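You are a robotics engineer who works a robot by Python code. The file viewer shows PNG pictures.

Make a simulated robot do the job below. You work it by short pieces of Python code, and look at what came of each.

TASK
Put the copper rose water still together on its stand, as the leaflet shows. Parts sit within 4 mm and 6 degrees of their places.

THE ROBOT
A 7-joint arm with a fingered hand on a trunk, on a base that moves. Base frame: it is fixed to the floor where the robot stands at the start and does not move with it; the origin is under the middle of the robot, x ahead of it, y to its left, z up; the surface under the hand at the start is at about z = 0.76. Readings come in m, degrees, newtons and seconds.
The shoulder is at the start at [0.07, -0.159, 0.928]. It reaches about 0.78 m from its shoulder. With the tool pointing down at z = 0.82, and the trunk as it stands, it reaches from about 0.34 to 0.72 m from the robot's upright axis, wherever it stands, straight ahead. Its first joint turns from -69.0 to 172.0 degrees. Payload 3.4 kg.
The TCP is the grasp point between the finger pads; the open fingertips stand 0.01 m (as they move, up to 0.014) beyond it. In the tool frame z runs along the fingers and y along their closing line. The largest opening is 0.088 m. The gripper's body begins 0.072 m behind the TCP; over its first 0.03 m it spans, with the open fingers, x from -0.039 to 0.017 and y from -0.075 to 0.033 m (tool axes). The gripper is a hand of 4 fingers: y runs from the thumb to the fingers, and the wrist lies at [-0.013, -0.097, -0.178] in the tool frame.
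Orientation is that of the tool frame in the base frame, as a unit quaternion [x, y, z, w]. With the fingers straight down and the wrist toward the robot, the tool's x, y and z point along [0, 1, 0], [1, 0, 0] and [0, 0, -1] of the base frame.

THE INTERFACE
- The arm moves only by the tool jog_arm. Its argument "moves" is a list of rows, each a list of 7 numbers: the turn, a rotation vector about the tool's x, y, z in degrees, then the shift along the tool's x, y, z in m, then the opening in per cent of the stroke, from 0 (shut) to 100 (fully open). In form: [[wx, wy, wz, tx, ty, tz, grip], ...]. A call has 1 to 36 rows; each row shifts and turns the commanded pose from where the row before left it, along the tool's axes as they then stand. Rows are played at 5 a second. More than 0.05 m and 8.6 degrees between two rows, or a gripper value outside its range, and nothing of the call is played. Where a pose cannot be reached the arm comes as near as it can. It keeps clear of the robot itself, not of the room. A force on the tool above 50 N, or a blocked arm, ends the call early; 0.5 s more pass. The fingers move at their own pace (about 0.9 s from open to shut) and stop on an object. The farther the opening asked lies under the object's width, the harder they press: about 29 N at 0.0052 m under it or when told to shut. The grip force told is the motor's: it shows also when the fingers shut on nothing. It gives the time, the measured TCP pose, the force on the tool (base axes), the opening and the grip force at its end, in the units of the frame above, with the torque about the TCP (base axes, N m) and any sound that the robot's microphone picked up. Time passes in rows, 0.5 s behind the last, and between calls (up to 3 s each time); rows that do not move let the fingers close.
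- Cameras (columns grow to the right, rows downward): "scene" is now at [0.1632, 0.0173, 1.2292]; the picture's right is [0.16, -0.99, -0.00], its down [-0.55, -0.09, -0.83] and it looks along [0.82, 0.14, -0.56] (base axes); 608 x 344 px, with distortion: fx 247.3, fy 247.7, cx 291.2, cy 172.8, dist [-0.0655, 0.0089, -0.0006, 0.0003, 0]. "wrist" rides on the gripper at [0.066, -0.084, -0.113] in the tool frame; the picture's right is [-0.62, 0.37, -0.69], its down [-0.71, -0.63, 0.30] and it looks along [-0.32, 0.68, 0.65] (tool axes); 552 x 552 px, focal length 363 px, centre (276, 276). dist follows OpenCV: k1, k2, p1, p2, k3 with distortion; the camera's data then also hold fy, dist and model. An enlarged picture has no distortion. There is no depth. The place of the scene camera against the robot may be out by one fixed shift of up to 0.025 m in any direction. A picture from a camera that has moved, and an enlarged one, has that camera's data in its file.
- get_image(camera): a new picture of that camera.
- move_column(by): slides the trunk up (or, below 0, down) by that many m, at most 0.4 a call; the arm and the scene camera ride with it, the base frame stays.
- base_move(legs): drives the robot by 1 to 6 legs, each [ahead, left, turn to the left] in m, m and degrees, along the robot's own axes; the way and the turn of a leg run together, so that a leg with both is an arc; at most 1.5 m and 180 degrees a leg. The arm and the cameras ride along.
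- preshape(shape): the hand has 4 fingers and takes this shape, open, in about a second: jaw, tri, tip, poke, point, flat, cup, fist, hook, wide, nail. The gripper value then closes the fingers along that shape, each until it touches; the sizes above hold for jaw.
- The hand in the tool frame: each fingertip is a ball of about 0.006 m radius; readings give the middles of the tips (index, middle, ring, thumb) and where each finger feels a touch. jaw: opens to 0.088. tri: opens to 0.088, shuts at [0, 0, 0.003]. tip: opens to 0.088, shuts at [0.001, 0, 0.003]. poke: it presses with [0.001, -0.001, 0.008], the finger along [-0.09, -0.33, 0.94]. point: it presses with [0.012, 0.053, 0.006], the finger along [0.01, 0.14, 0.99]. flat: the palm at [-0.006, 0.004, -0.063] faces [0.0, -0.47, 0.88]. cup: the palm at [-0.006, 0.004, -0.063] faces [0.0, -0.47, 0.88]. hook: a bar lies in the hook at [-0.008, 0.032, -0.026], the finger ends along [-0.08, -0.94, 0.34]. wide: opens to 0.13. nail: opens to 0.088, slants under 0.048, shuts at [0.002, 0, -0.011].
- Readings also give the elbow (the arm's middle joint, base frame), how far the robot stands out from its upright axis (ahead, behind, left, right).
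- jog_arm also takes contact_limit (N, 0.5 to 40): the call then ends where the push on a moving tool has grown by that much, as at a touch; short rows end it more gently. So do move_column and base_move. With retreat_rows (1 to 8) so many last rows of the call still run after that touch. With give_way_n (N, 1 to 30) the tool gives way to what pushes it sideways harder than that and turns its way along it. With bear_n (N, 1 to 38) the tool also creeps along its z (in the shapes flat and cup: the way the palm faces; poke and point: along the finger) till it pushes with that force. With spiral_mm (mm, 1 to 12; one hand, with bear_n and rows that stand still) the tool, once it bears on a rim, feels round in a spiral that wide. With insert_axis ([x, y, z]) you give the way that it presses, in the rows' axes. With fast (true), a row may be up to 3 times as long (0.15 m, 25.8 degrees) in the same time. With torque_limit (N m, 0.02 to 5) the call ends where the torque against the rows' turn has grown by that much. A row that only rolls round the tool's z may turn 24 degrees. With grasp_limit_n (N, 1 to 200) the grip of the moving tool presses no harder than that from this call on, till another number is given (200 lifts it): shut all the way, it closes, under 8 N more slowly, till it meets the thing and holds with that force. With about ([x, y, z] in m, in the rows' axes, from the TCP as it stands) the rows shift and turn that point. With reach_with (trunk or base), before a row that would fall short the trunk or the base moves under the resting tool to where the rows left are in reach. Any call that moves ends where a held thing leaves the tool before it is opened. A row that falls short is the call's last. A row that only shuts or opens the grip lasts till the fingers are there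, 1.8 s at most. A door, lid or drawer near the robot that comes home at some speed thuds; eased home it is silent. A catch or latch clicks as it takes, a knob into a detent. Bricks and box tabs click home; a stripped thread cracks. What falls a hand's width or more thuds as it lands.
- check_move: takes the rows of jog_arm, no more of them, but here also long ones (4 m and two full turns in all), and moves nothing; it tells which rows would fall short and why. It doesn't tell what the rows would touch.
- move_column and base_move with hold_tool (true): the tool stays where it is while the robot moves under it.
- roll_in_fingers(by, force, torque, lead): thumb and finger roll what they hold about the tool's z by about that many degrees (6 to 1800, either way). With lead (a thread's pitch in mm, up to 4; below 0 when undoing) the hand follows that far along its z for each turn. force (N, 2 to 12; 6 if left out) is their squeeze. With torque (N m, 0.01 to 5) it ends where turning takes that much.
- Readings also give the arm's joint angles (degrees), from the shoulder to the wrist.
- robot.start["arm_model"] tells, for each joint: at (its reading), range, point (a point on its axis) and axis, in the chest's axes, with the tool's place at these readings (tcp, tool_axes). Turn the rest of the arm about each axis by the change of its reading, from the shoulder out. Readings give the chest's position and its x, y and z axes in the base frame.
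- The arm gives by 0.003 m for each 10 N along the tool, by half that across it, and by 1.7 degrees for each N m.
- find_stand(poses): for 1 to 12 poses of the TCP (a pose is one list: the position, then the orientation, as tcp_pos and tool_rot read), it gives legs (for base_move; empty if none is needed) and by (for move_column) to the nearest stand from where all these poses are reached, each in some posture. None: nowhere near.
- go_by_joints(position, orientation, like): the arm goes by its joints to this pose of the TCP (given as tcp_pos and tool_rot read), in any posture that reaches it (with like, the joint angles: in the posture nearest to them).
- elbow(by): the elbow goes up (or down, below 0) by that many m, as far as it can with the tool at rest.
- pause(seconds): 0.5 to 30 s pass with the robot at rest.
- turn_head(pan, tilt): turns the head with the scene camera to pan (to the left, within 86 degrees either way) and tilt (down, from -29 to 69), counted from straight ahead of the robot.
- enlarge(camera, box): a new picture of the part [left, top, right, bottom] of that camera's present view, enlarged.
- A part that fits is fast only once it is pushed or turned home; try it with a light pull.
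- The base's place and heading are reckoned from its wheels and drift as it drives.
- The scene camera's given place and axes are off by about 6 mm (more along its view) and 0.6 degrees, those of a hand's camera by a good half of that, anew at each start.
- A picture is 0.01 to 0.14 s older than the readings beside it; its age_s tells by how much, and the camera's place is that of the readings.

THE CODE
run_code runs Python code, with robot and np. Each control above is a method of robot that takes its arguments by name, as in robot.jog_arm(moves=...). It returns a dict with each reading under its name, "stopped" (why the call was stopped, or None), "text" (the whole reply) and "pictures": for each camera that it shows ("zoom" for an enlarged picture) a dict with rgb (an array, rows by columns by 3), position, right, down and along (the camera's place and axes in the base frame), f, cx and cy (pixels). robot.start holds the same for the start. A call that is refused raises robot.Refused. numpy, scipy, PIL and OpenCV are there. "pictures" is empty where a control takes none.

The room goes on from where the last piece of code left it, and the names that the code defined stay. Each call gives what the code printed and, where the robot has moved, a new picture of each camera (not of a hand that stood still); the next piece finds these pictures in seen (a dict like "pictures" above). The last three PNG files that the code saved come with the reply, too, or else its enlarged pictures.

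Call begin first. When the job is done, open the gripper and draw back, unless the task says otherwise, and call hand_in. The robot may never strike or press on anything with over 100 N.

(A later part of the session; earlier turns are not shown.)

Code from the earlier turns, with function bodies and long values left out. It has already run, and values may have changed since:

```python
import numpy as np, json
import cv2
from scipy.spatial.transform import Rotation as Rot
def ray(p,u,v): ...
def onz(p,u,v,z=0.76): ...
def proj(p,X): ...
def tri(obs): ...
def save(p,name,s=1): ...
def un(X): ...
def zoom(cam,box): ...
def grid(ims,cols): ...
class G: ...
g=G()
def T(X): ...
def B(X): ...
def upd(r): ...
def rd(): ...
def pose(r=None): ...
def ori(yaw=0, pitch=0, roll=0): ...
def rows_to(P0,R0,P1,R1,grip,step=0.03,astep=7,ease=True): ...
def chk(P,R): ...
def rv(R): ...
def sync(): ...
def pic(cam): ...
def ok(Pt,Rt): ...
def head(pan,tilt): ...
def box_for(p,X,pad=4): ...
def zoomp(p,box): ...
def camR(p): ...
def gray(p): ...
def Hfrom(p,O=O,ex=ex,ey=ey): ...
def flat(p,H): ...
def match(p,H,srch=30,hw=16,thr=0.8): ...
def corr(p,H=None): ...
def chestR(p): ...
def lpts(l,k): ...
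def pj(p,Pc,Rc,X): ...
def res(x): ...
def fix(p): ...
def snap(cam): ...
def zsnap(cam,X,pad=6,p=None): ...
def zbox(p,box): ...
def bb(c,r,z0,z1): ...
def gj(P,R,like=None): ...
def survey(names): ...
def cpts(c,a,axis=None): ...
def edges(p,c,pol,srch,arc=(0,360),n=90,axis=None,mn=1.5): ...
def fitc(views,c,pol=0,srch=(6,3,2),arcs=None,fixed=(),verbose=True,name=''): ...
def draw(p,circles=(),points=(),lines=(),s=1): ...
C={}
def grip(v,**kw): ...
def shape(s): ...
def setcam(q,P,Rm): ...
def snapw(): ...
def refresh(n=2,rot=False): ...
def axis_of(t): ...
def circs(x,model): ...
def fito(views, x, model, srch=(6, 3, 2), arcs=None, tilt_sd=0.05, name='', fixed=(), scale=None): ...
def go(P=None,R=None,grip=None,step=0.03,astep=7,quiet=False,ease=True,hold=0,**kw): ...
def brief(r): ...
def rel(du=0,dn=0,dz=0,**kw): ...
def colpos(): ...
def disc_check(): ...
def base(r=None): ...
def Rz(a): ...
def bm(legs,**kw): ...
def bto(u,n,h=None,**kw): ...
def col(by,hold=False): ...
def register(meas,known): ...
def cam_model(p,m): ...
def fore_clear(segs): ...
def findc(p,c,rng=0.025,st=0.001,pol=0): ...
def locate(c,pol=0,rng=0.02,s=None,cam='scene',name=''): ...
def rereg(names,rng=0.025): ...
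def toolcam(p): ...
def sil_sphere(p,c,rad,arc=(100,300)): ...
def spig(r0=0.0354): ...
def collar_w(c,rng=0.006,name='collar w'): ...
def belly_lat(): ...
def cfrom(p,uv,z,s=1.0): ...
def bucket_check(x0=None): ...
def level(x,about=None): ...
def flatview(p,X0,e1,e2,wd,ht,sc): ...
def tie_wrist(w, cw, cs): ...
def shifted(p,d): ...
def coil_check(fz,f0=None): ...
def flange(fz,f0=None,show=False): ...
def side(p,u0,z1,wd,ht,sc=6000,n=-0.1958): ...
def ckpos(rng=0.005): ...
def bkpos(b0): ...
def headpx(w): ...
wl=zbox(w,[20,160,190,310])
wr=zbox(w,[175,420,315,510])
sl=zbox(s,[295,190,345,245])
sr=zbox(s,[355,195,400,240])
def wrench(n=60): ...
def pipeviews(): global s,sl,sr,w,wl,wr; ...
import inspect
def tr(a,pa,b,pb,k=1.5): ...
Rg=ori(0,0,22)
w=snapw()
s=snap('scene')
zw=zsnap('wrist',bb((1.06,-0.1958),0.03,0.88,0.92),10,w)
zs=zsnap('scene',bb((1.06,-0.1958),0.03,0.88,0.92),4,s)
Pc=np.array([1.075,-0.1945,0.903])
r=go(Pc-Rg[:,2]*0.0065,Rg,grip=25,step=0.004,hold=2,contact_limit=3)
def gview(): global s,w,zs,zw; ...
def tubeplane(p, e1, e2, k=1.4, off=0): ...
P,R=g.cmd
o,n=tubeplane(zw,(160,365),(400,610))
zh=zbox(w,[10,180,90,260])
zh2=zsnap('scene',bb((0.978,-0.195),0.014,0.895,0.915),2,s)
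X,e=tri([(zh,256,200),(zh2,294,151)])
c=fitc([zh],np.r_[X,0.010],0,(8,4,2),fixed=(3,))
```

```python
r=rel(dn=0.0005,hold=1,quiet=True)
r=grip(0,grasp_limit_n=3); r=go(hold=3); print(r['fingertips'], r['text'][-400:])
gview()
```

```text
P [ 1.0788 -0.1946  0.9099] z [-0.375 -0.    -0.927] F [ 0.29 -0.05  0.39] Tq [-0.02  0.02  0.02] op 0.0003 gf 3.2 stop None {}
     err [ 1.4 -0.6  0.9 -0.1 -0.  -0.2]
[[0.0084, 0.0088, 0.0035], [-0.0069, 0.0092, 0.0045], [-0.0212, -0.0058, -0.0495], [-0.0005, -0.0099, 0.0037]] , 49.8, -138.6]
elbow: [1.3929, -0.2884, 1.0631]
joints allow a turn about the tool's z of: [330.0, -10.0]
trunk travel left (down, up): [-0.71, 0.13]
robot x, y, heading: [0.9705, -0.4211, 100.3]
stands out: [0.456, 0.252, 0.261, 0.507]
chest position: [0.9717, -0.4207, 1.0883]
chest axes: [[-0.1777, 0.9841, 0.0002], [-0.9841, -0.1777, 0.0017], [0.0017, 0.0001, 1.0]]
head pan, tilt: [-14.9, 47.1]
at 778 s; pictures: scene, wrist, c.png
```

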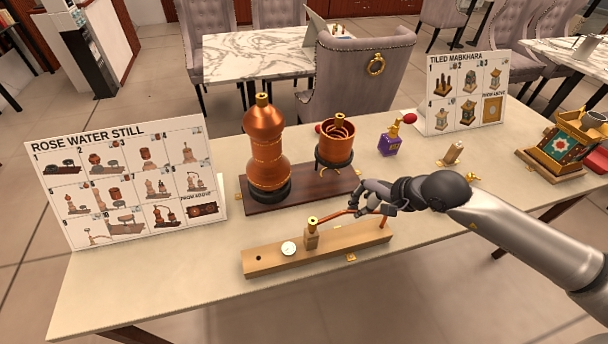

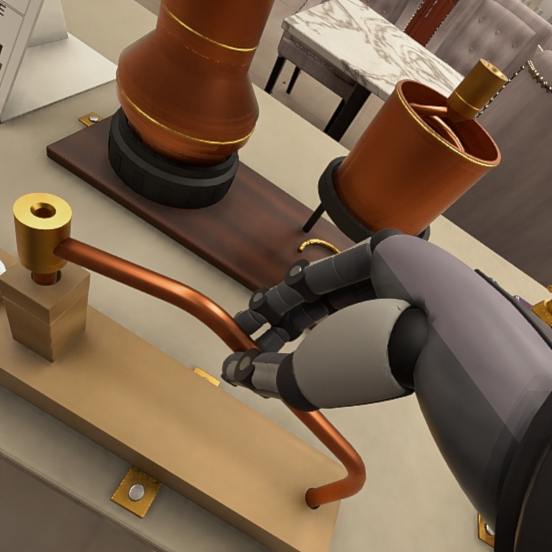

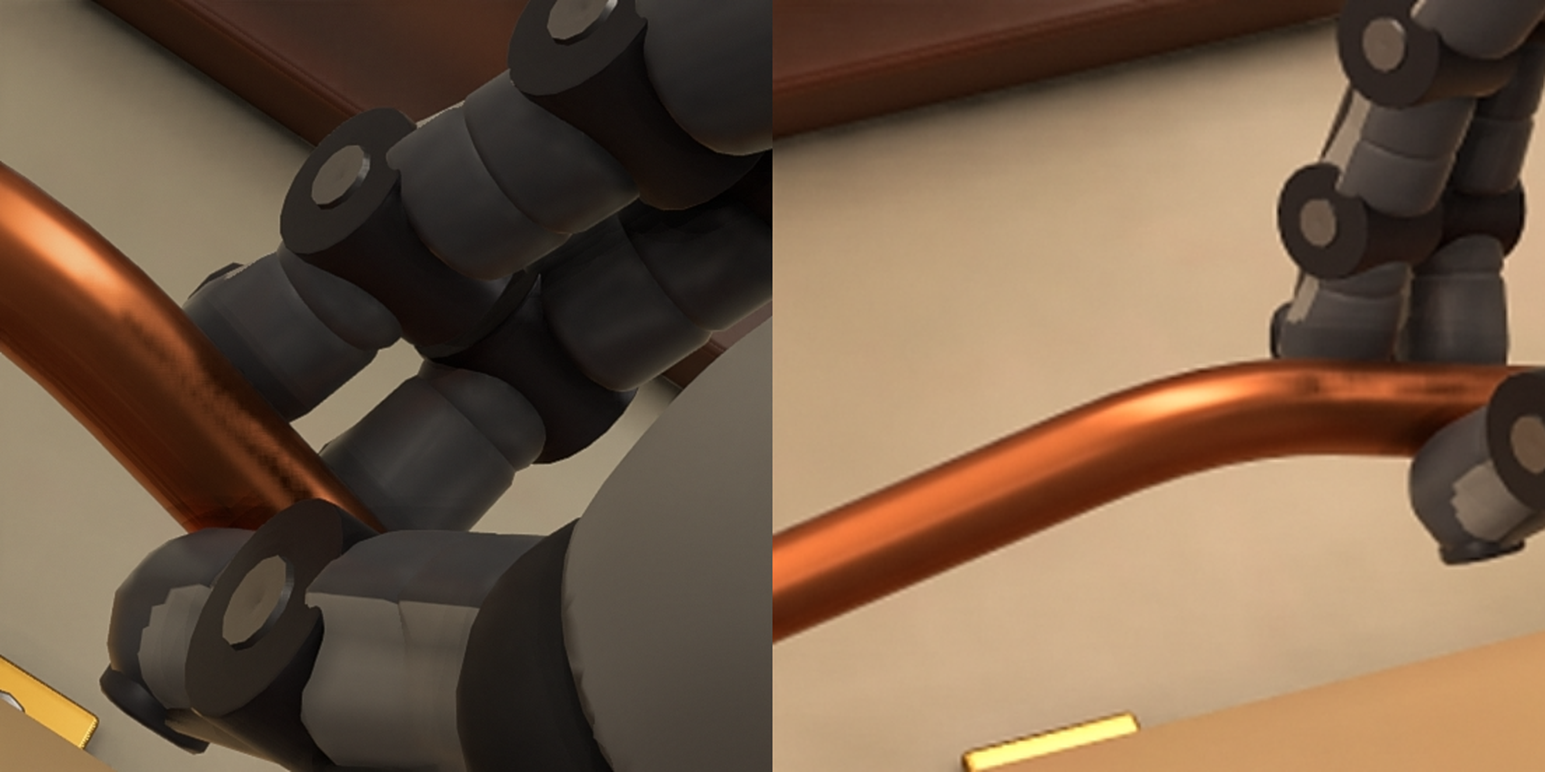

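```python
def tubez(e1,e2,y=-0.0004):
    P,R=g.cmd; o,n=tubeplane(zw,e1,e2); a=P+R[:,1]*y; return -((a-o)@n)/(R[:,2]@n)
print(tubez((130,370),(260,500)))
def ends(w):
    zh=zbox(w,[5,180,95,290]); zr=zbox(w,[285,440,385,540]); return zh,zr
zh0,zr0=ends(w); zw0=zw
r=rel(dz=0.008,step=0.002,hold=3); print(r['fingertips'])
gview(); zh1,zr1=ends(w)
save(grid([zh0['rgb'],zr0['rgb'],zw0['rgb'],zh1['rgb'],zr1['rgb'],zw['rgb']],3),'a.png',1)
```

```text
0.005199508584751245
  P [ 1.0788 -0.1951  0.9178] z [-0.375 -0.    -0.927] F [ 0.09 -0.02 -0.82] Tq [ 0.   -0.03 -0.01] op 0.0001 gf 3.4 stop None {}
     err [ 1.4 -1.1  0.8 -0.1 -0.  -0.2]
[[0.0084, 0.0088, 0.0035], [-0.0069, 0.0092, 0.0045], [-0.0209, -0.0043, -0.0507], [-0.0005, -0.0099, 0.0037]]
at 780 s; pictures: scene, wrist, c.png, a.png
```

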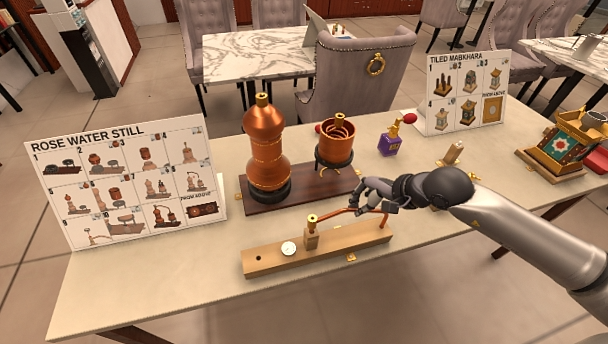

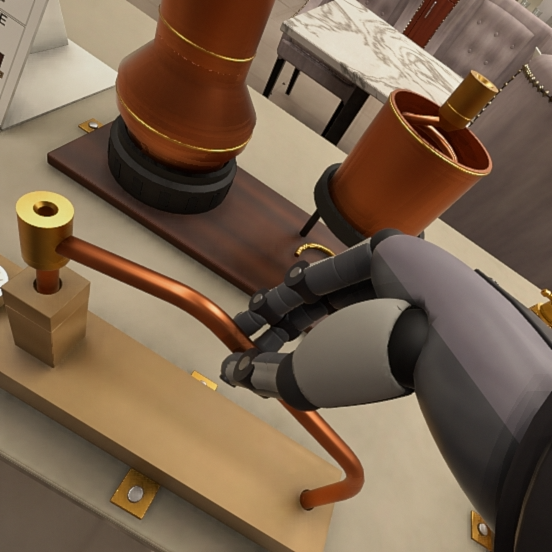

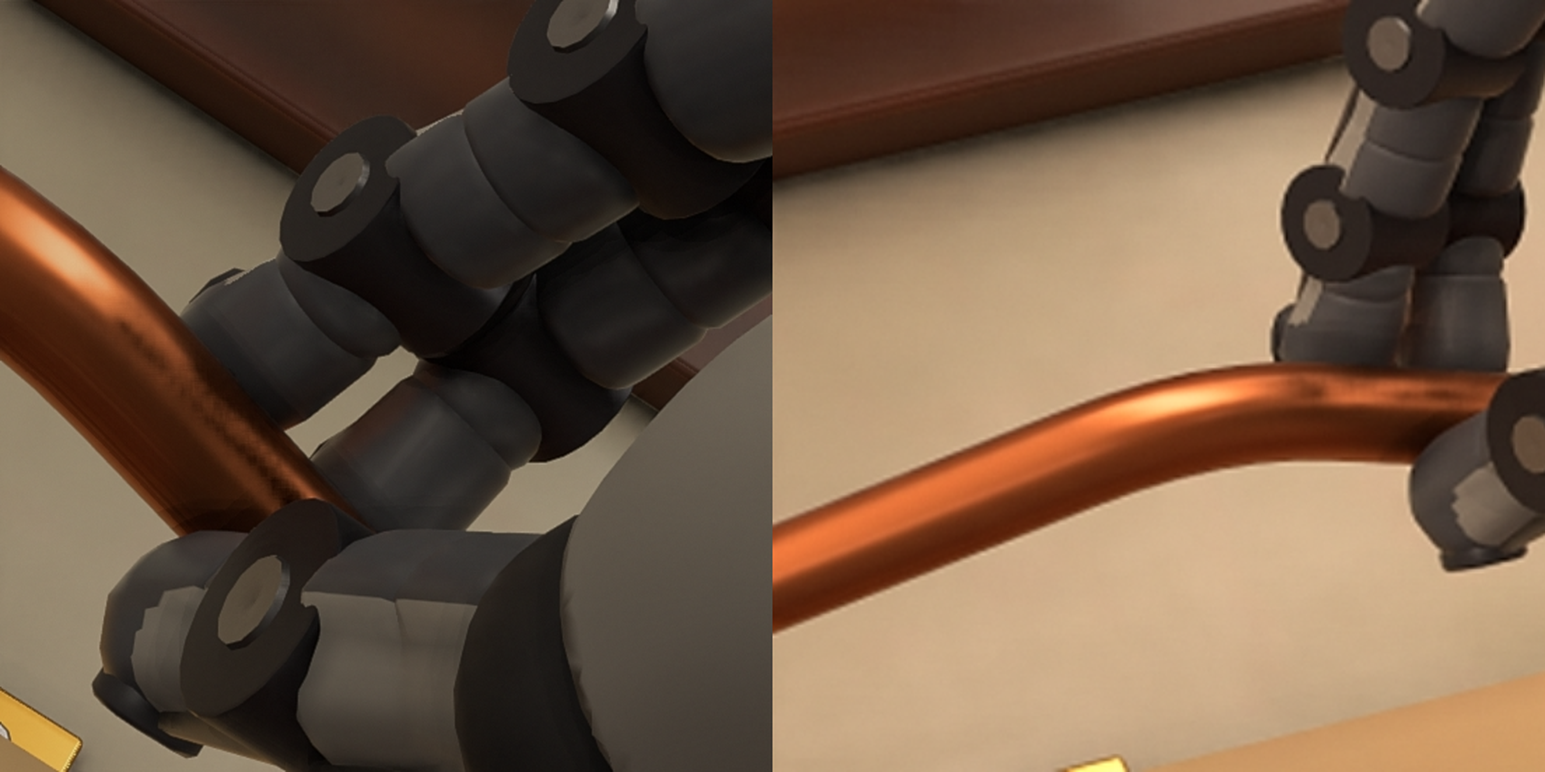

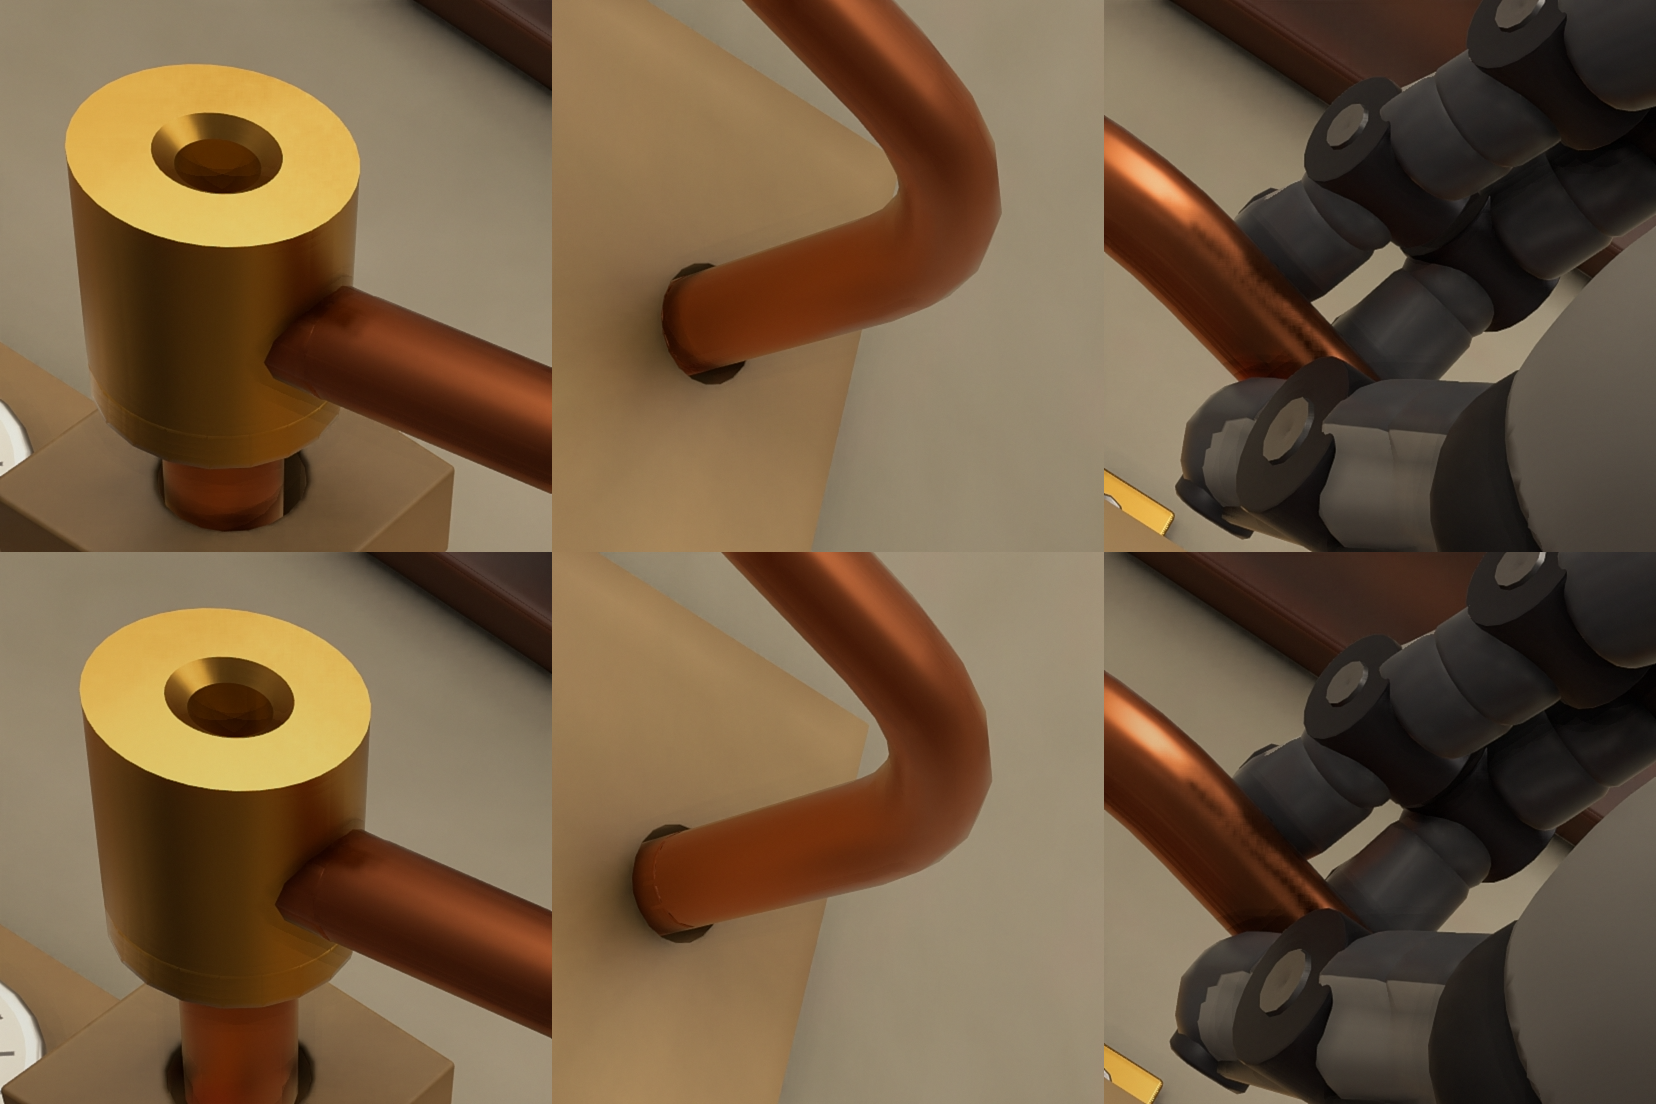

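```python
ims=[zh1['rgb'],zr1['rgb'],zw['rgb']]
r=grip(0,grasp_limit_n=7); r=go(hold=3); print(r['fingertips'])
gview(); zh2,zr2=ends(w); ims+=[zh2['rgb'],zr2['rgb'],zw['rgb']]
r=upd(robot.pause(seconds=10)); brief(r); print(r['fingertips'])
gview(); zh3,zr3=ends(w); ims+=[zh3['rgb'],zr3['rgb'],zw['rgb']]
save(grid(ims,3),'a.png',0.9)
```

```text
P [ 1.0788 -0.1952  0.9177] z [-0.375 -0.    -0.927] F [ 0.2   0.11 -0.74] Tq [-0.01  0.    0.04] op 0.0005 gf 6.2 stop None {}
     err [ 1.4 -1.2  0.7 -0.1 -0.  -0.2]
[[0.0079, 0.0088, 0.0039], [-0.0082, 0.0078, 0.0048], [-0.0211, -0.0036, -0.0543], [0.0007, -0.0099, 0.0025]]
  P [ 1.0788 -0.1952  0.9177] z [-0.375 -0.    -0.927] F [ 0.01 -0.01 -0.95] Tq [ 0.02 -0.01  0.01] op 0.0008 gf 6.7 stop None {}
[[0.0064, 0.0079, 0.0042], [-0.0075, 0.0074, 0.0045], [-0.0203, -0.0036, -0.0551], [0.0001, -0.0095, 0.0037]]
at 792 s; pictures: scene, wrist, c.png, a.png
```

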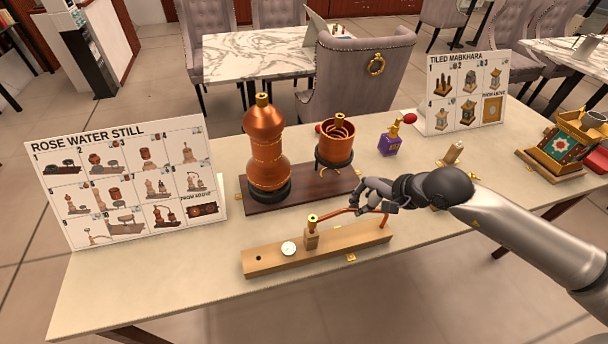

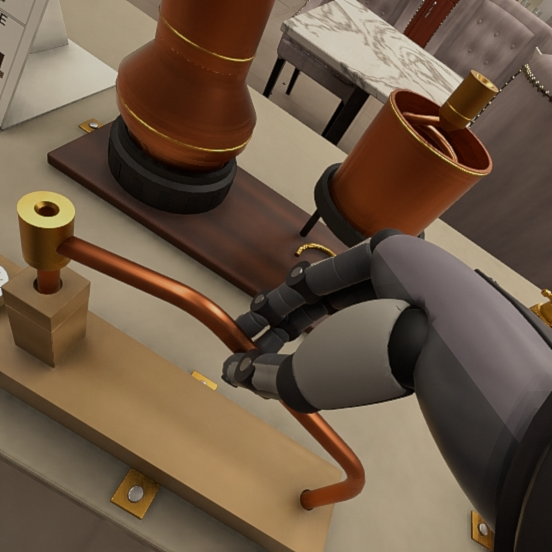

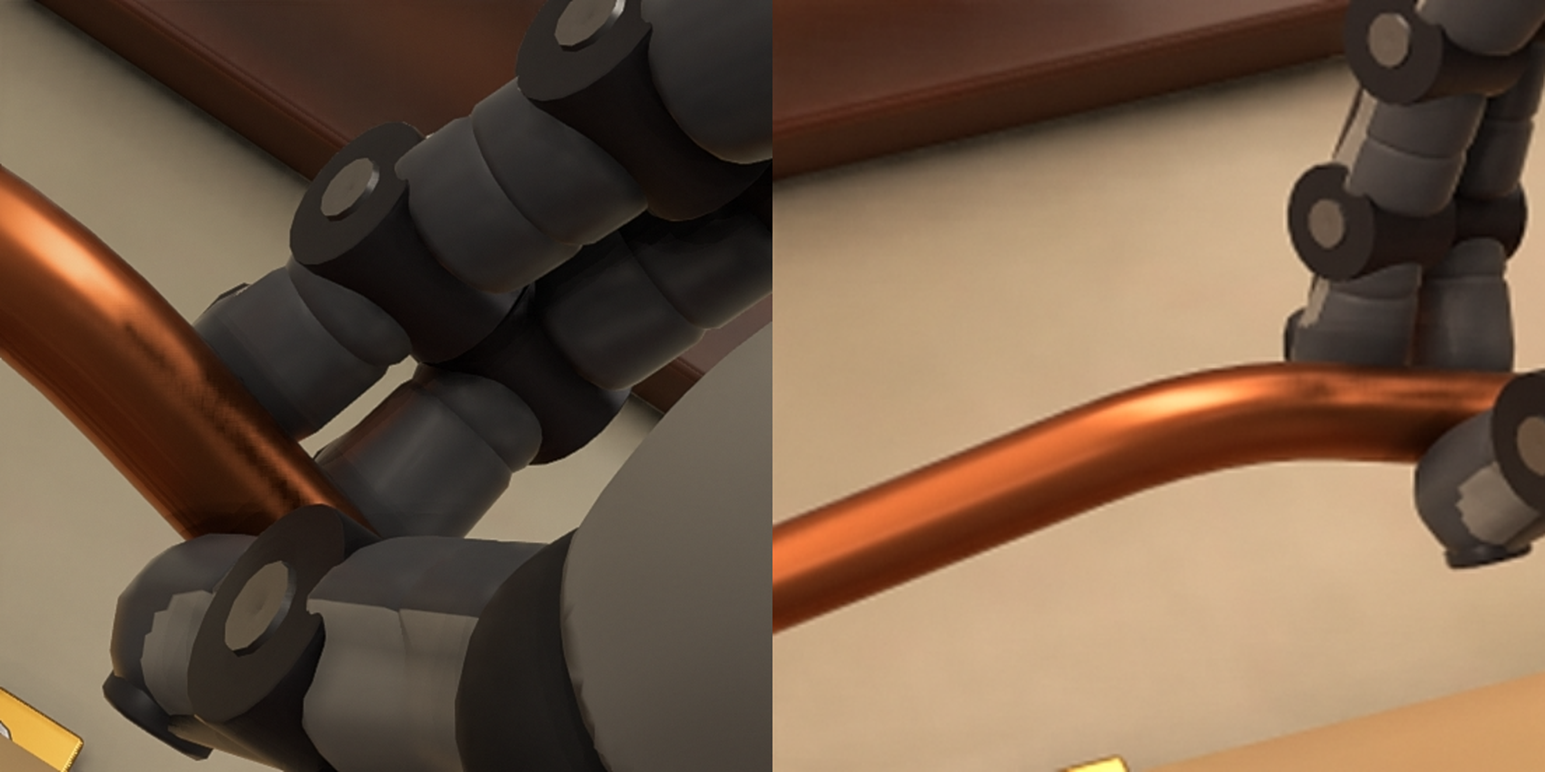

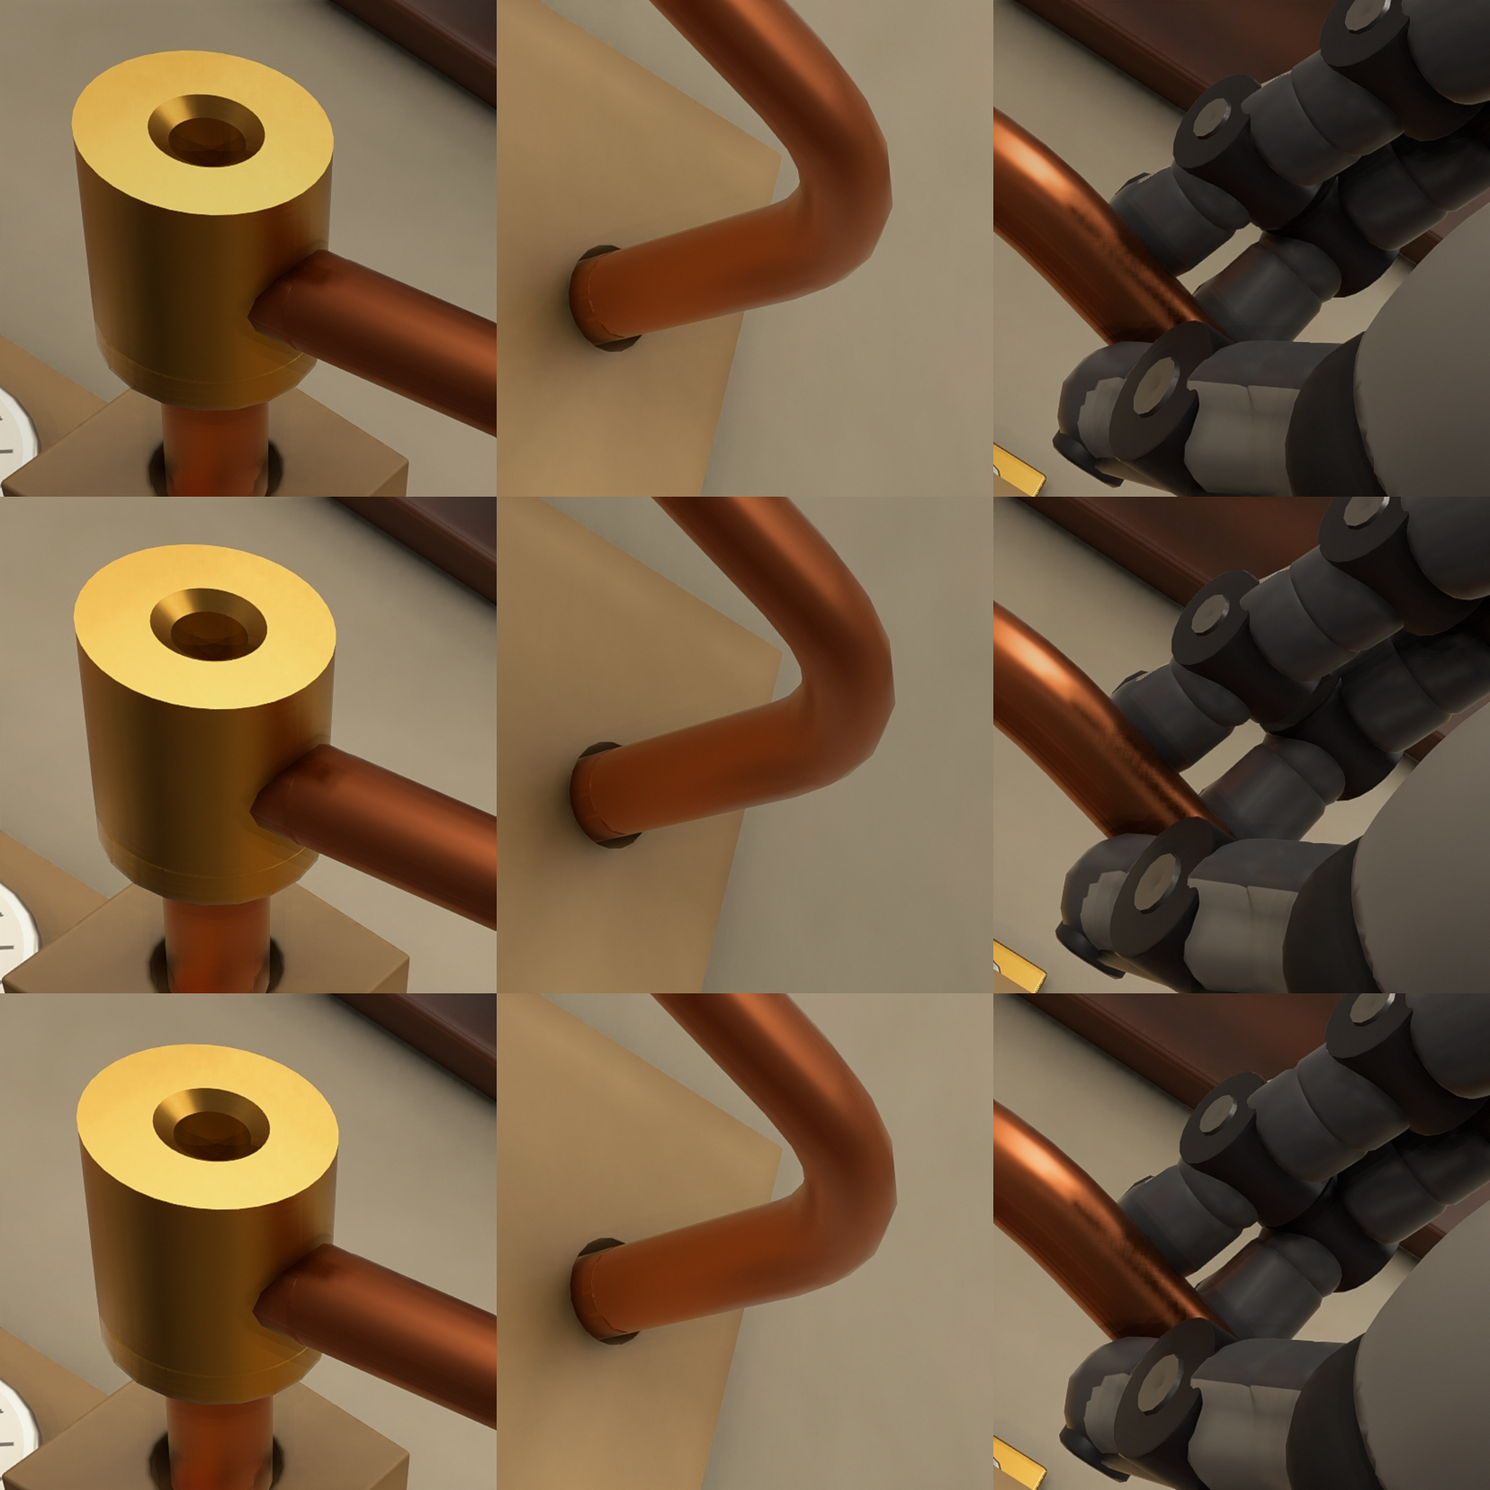

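```python
ims=[zh3['rgb'],zr3['rgb'],zw['rgb']]
r=rel(dz=0.02,step=0.003,hold=3); print(r['fingertips'])
gview(); zh4,zr4=ends(w); ims+=[zh4['rgb'],zr4['rgb'],zw['rgb']]
save(grid(ims,3),'a.png',0.9)
```

```text
P [ 1.0775 -0.1949  0.9365] z [-0.375 -0.    -0.927] F [-0.17  0.69 -1.09] Tq [ 0.03 -0.01  0.01] op 0.0001 gf 7.4 stop None {}
     err [ 0.1 -0.9 -0.5 -0.1 -0.  -0.2]
[[0.0081, 0.0093, 0.004], [-0.0065, 0.008, 0.0033], [-0.0203, -0.0036, -0.0551], [0.0009, -0.0093, 0.0043]]
at 794 s; pictures: scene, wrist, c.png, a.png
```

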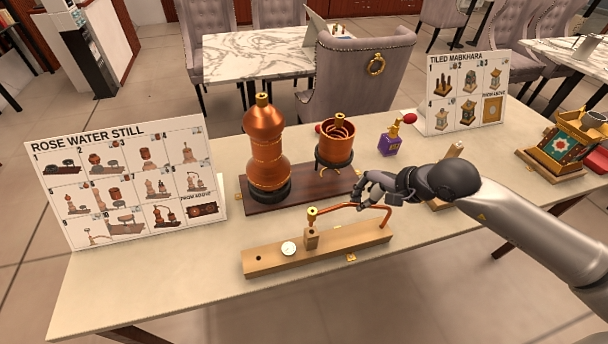

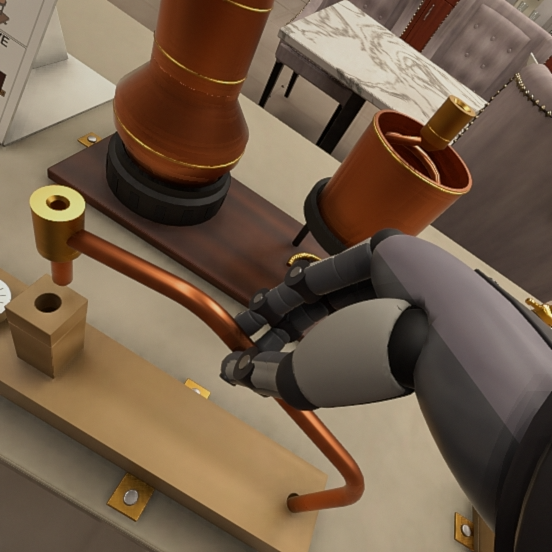

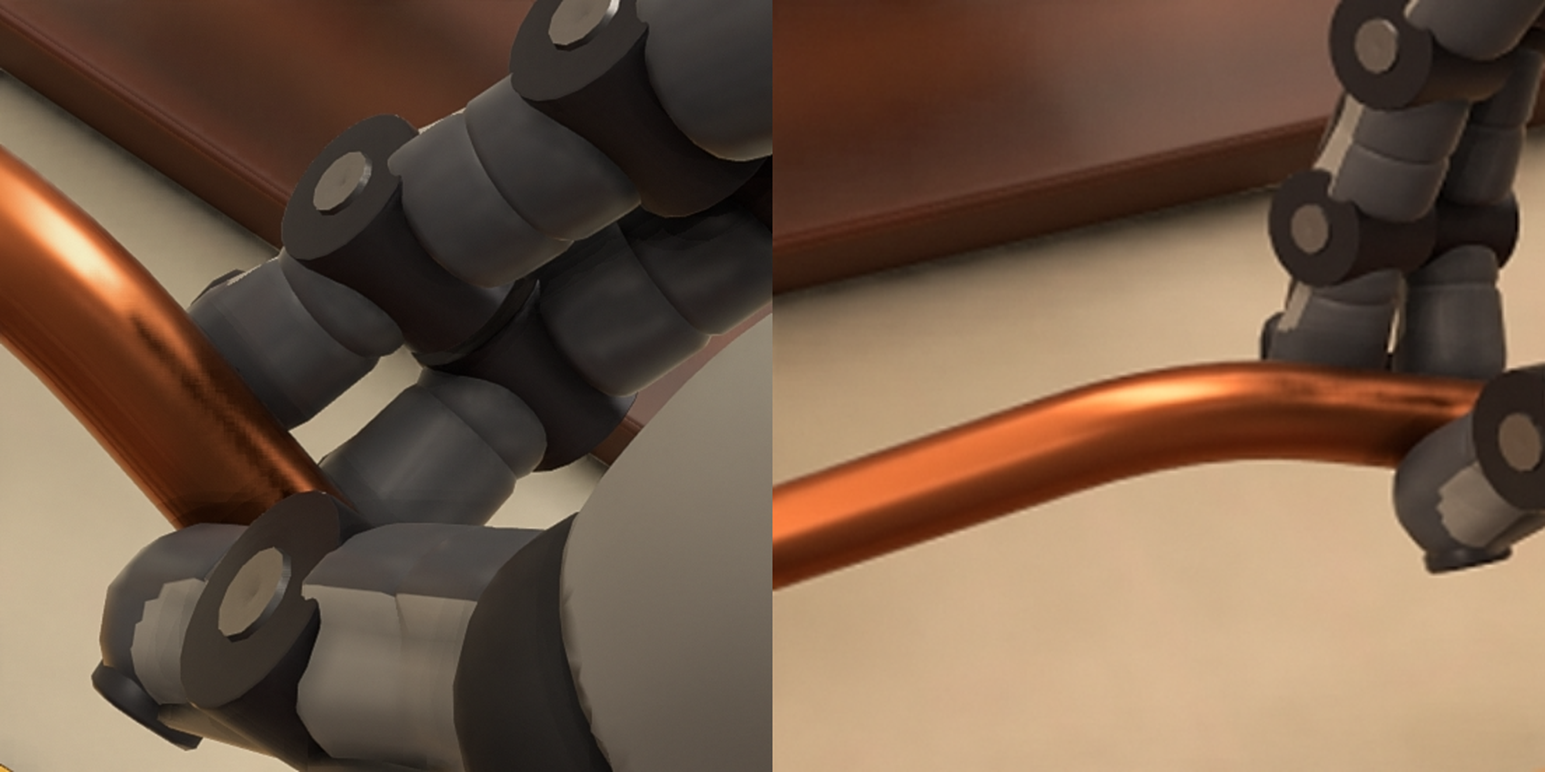

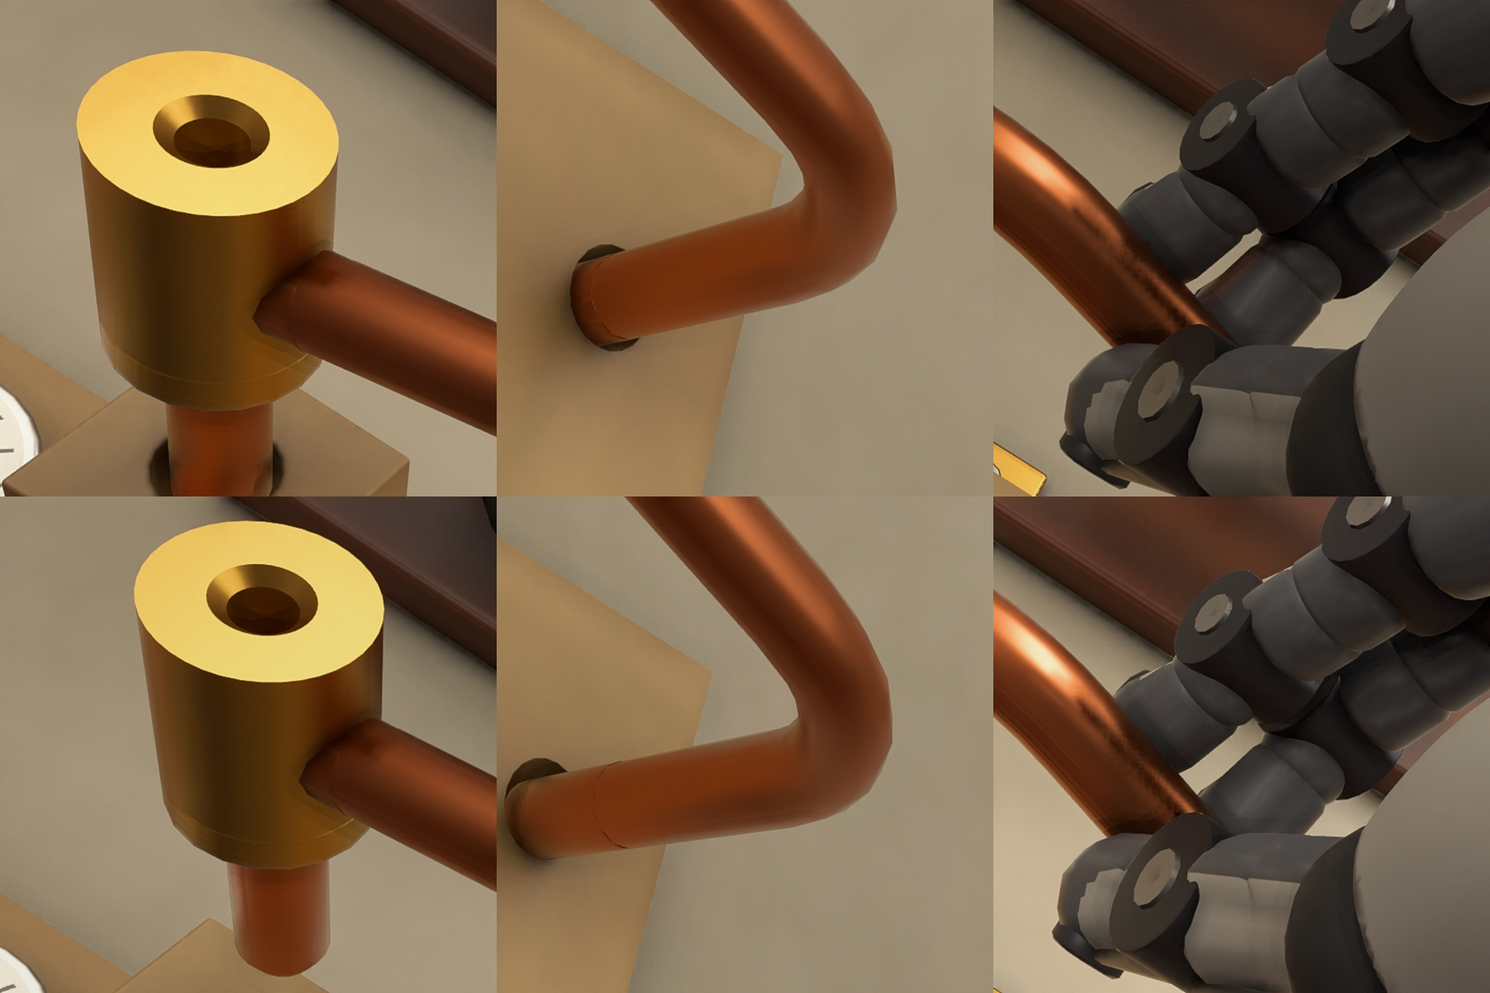

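```python
r=rel(dz=0.02,step=0.003,hold=3); print(r['fingertips'])
def pv2():
    global w,s,wl,wr,sl,sr
    w=snapw(); s=snap('scene'); P=g.cmd[0]
    wl=zbox(w,[5,170,135,300]); wr=zbox(w,[260,425,380,545])
    H=P+np.array([-0.1,0,0.0]); 
    sl=zsnap('scene',bb(H[:2],0.02,H[2]-0.075,H[2]+0.01),2,s); sr=zsnap('scene',bb((H[0]+0.2,H[1]),0.02,H[2]-0.16,H[2]-0.06),2,s)
    save(grid([wl['rgb'],wr['rgb']],2),'a.png',1.5); save(grid([sl['rgb'],sr['rgb']],2),'b.png',1.5)
pv2()
```

```text
P [ 1.0779 -0.1943  0.9569] z [-0.375 -0.    -0.927] F [-0.18 -0.17 -1.04] Tq [0.01 0.01 0.  ] op 0.0021 gf 6.8 stop None {}
     err [ 0.4 -0.3 -0.1 -0.1 -0.  -0.2]
[[0.0081, 0.0093, 0.004], [-0.0069, 0.0068, 0.0031], [-0.0203, -0.0036, -0.0551], [0.0016, -0.0099, 0.0026]]
at 797 s; pictures: scene, wrist, a.png, b.png
```

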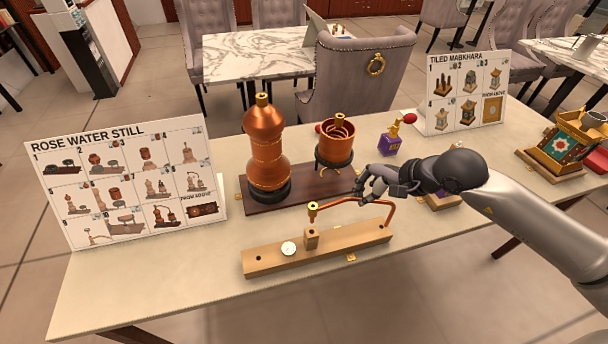

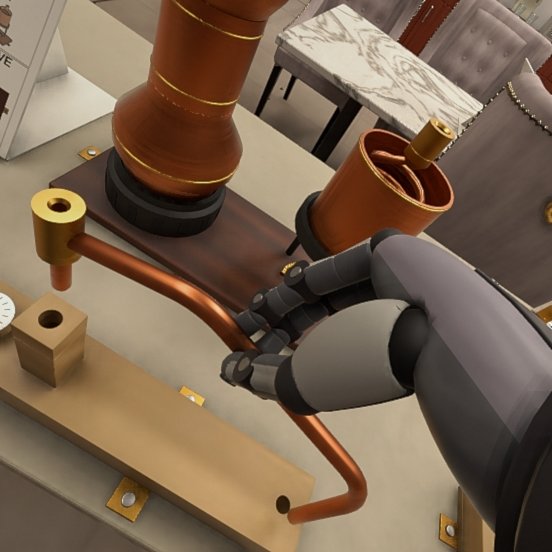

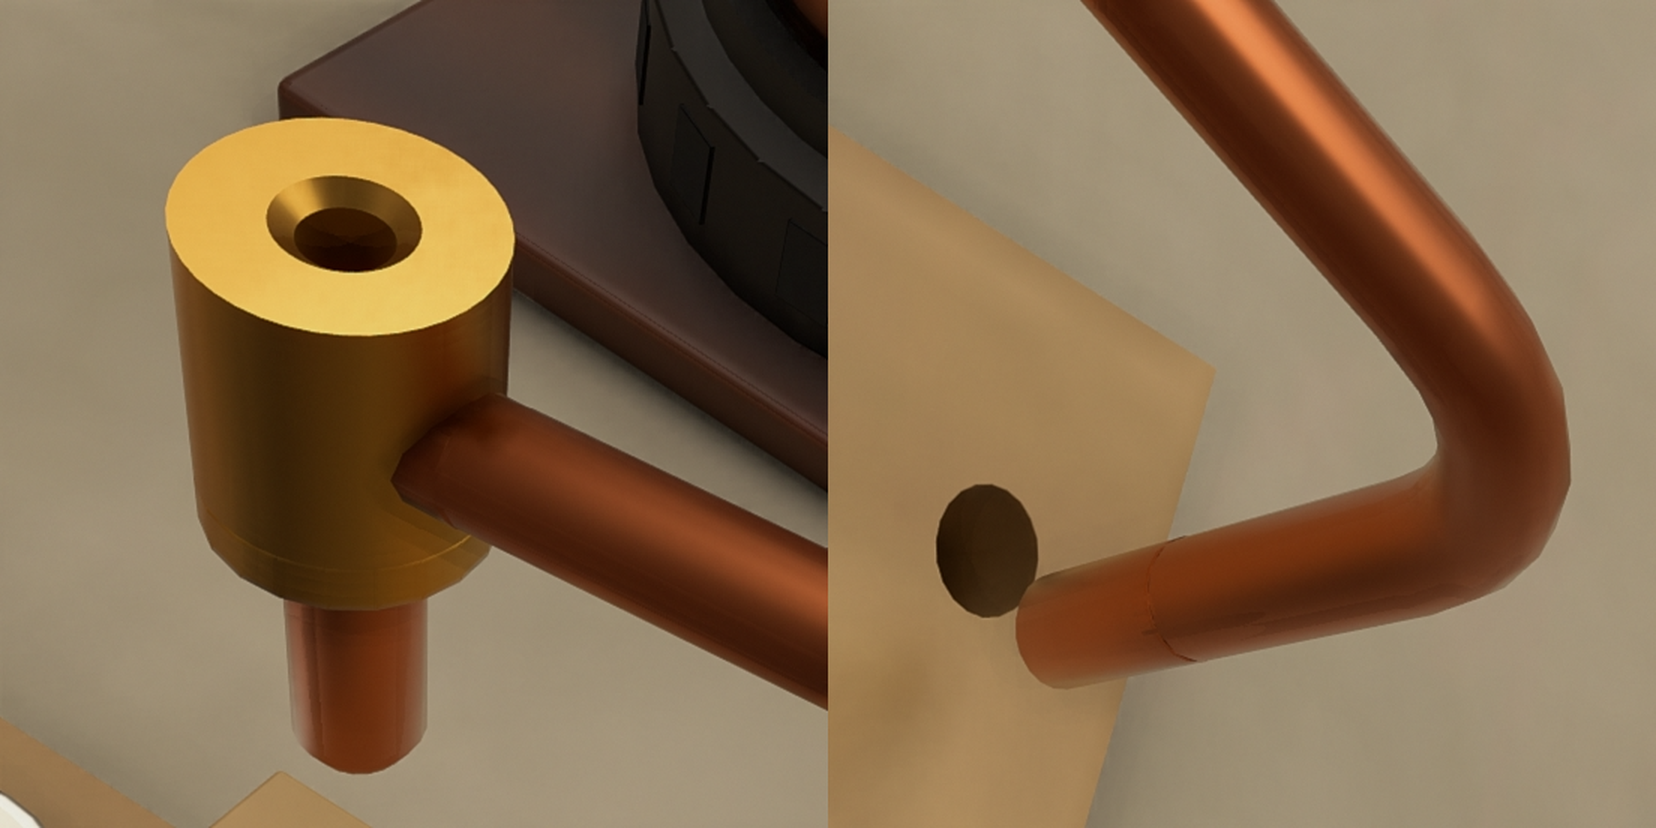

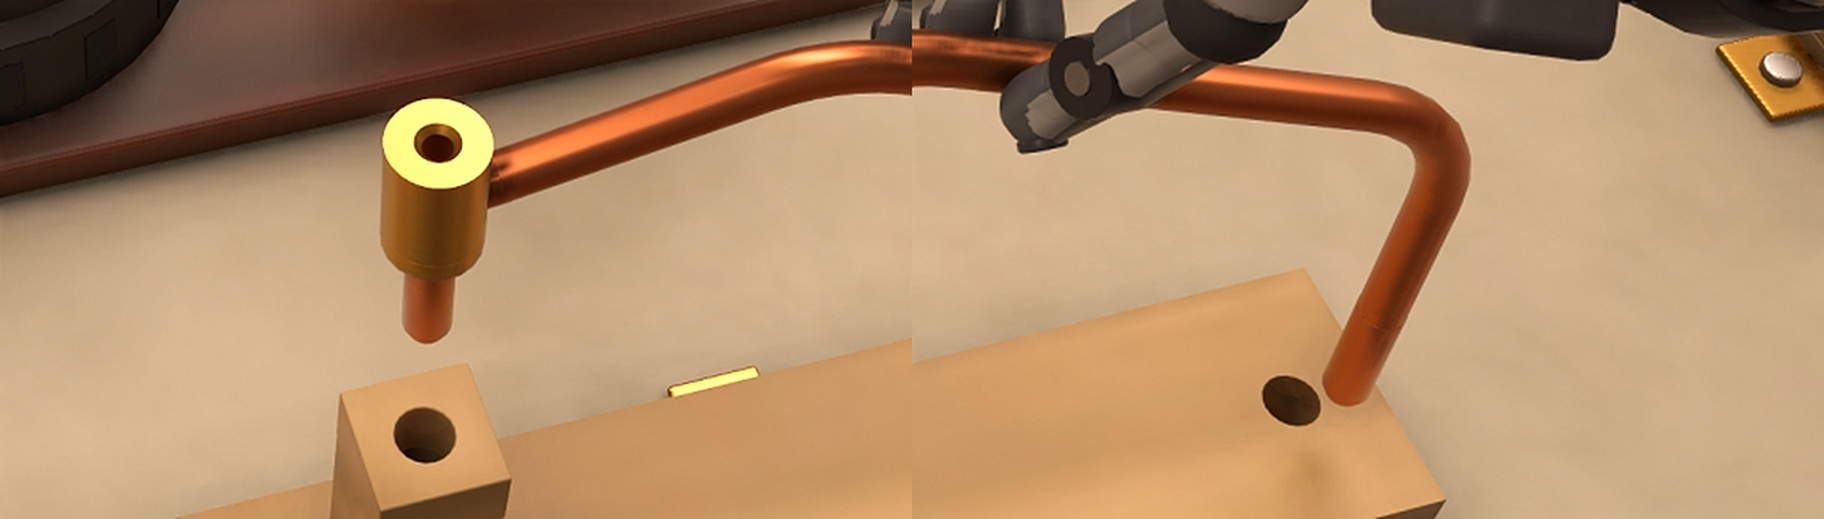

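```python
print('head',tr(wl,(344,223),sl,(438,143)))
print('ltip',tr(wl,(357,715),sl,(427,322)))
print('lhole',onz(sl,425/1.5,435/1.5,0.863))
print('rtip',tr(wr,(1062-828,632),sr,(1348-912,382)))
print('rring',tr(wr,(1190-828,598),sr,(1381-912,309)))
print('rhole',tr(wr,(987-828,551),sr,(1291-912,400)))
print(np.degrees(Rot.from_matrix(g.cmd[1]).as_rotvec()))
```

```text
head (array([ 0.976 , -0.1887,  0.9574]), array([0.0001, 0.0001]))
ltip (array([ 0.9774, -0.1901,  0.8993]), array([0.0005, 0.0005]))
lhole [ 0.978  -0.1951  0.863 ]
rtip (array([ 1.1788, -0.2049,  0.8182]), array([0.0004, 0.0004]))
rring (array([ 1.1779, -0.2041,  0.8457]), array([0.0004, 0.0004]))
rhole (array([ 1.1763, -0.1965,  0.7982]), array([0.0003, 0.0003]))
[  -0. -158.   -0.]
at 797 s; pictures: none, as the robot has not moved
```

```python
refresh(2)
def wrot(ru=0,rn=0,rz=0): return Rot.from_rotvec(np.radians([ru,rn,rz])).as_matrix()
Rp=wrot(1.2,1.7,0)@wrot(0,0,4.2)@g.cmd[1]
for P in [(1.078,-0.194,1.178),(1.0235,-0.03,1.178),(1.0235,0.034,1.178),(1.0235,0.034,1.12)]: print(ok(P,Rp),end=' ')
r=go([1.078,-0.194,1.0],g.cmd[1],step=0.008,quiet=True)
r=go([1.078,-0.194,1.178],Rp,step=0.012,hold=1)
r=go([1.0235,-0.03,1.178],Rp,step=0.012,hold=2); print(r['fingertips'])
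```

```text
True True True True   P [ 1.0788 -0.1925  1.1777] z [-0.406 -0.01  -0.914] F [ 0.43  0.12 -1.4 ] Tq [ 0.    0.01 -0.02] op 0.0 gf 7.0 stop None {}
     err [ 0.8  1.5 -0.3 -0.1  0.3  0.1]
  P [ 1.0236 -0.0292  1.1771] z [-0.406 -0.01  -0.914] F [ 0.13  0.03 -1.08] Tq [-0.01  0.03 -0.03] op 0.0004 gf 7.2 stop None {}
     err [ 0.1  0.8 -0.9 -0.1  0.3  0.1]
[[0.0086, 0.0081, 0.0044], [-0.0071, 0.0066, 0.0032], [-0.0203, -0.0036, -0.0551], [0.0003, -0.0102, 0.0028]]
at 807 s; pictures: scene, wrist
```

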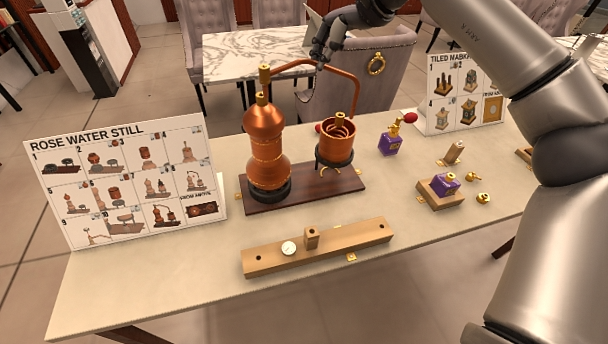

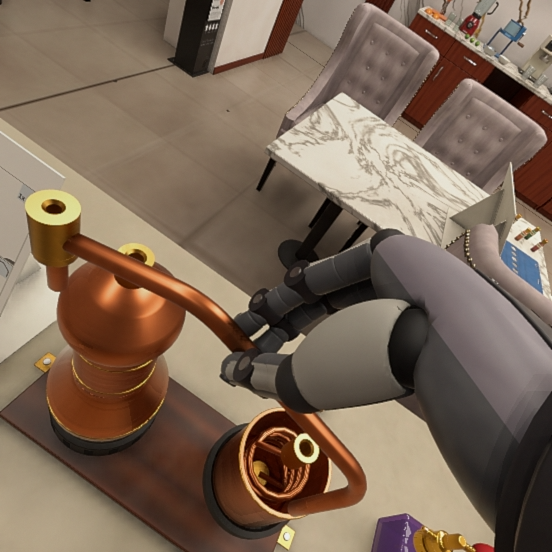

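```python
r=go([1.0225,0.032,1.175],Rp,step=0.008,hold=2); print(r['fingertips'])
def pv3(dz=0.0):
    global w,s,wl,wr,sl,sr
    w=snapw(); s=snap('scene'); P=g.cmd[0]
    wl=zbox(w,[0,180,170,350]); wr=zbox(w,[230,410,372,552])
    sl=zsnap('scene',bb(C['head'][:2],0.016,1.075,P[2]+0.005),1,s); sr=zsnap('scene',bb(C['ck'][:2],0.016,0.99,P[2]-0.085),1,s)
    save(grid([wl['rgb'],wr['rgb']],2),'a.png',1.5); save(grid([sl['rgb'],sr['rgb']],2),'b.png',1.5)
pv3()
```

```text
P [1.0221 0.0335 1.1731] z [-0.406 -0.012 -0.914] F [ 0.08  0.26 -0.44] Tq [ 0.   -0.05  0.05] op 0.0004 gf 6.9 stop None {}
     err [-0.4  1.5 -1.9 -0.2  0.3  0.1]
[[0.0086, 0.0081, 0.0044], [-0.0071, 0.0066, 0.0032], [-0.0203, -0.0036, -0.0551], [0.0003, -0.0102, 0.0028]]
at 809 s; pictures: scene, wrist, a.png, b.png
```

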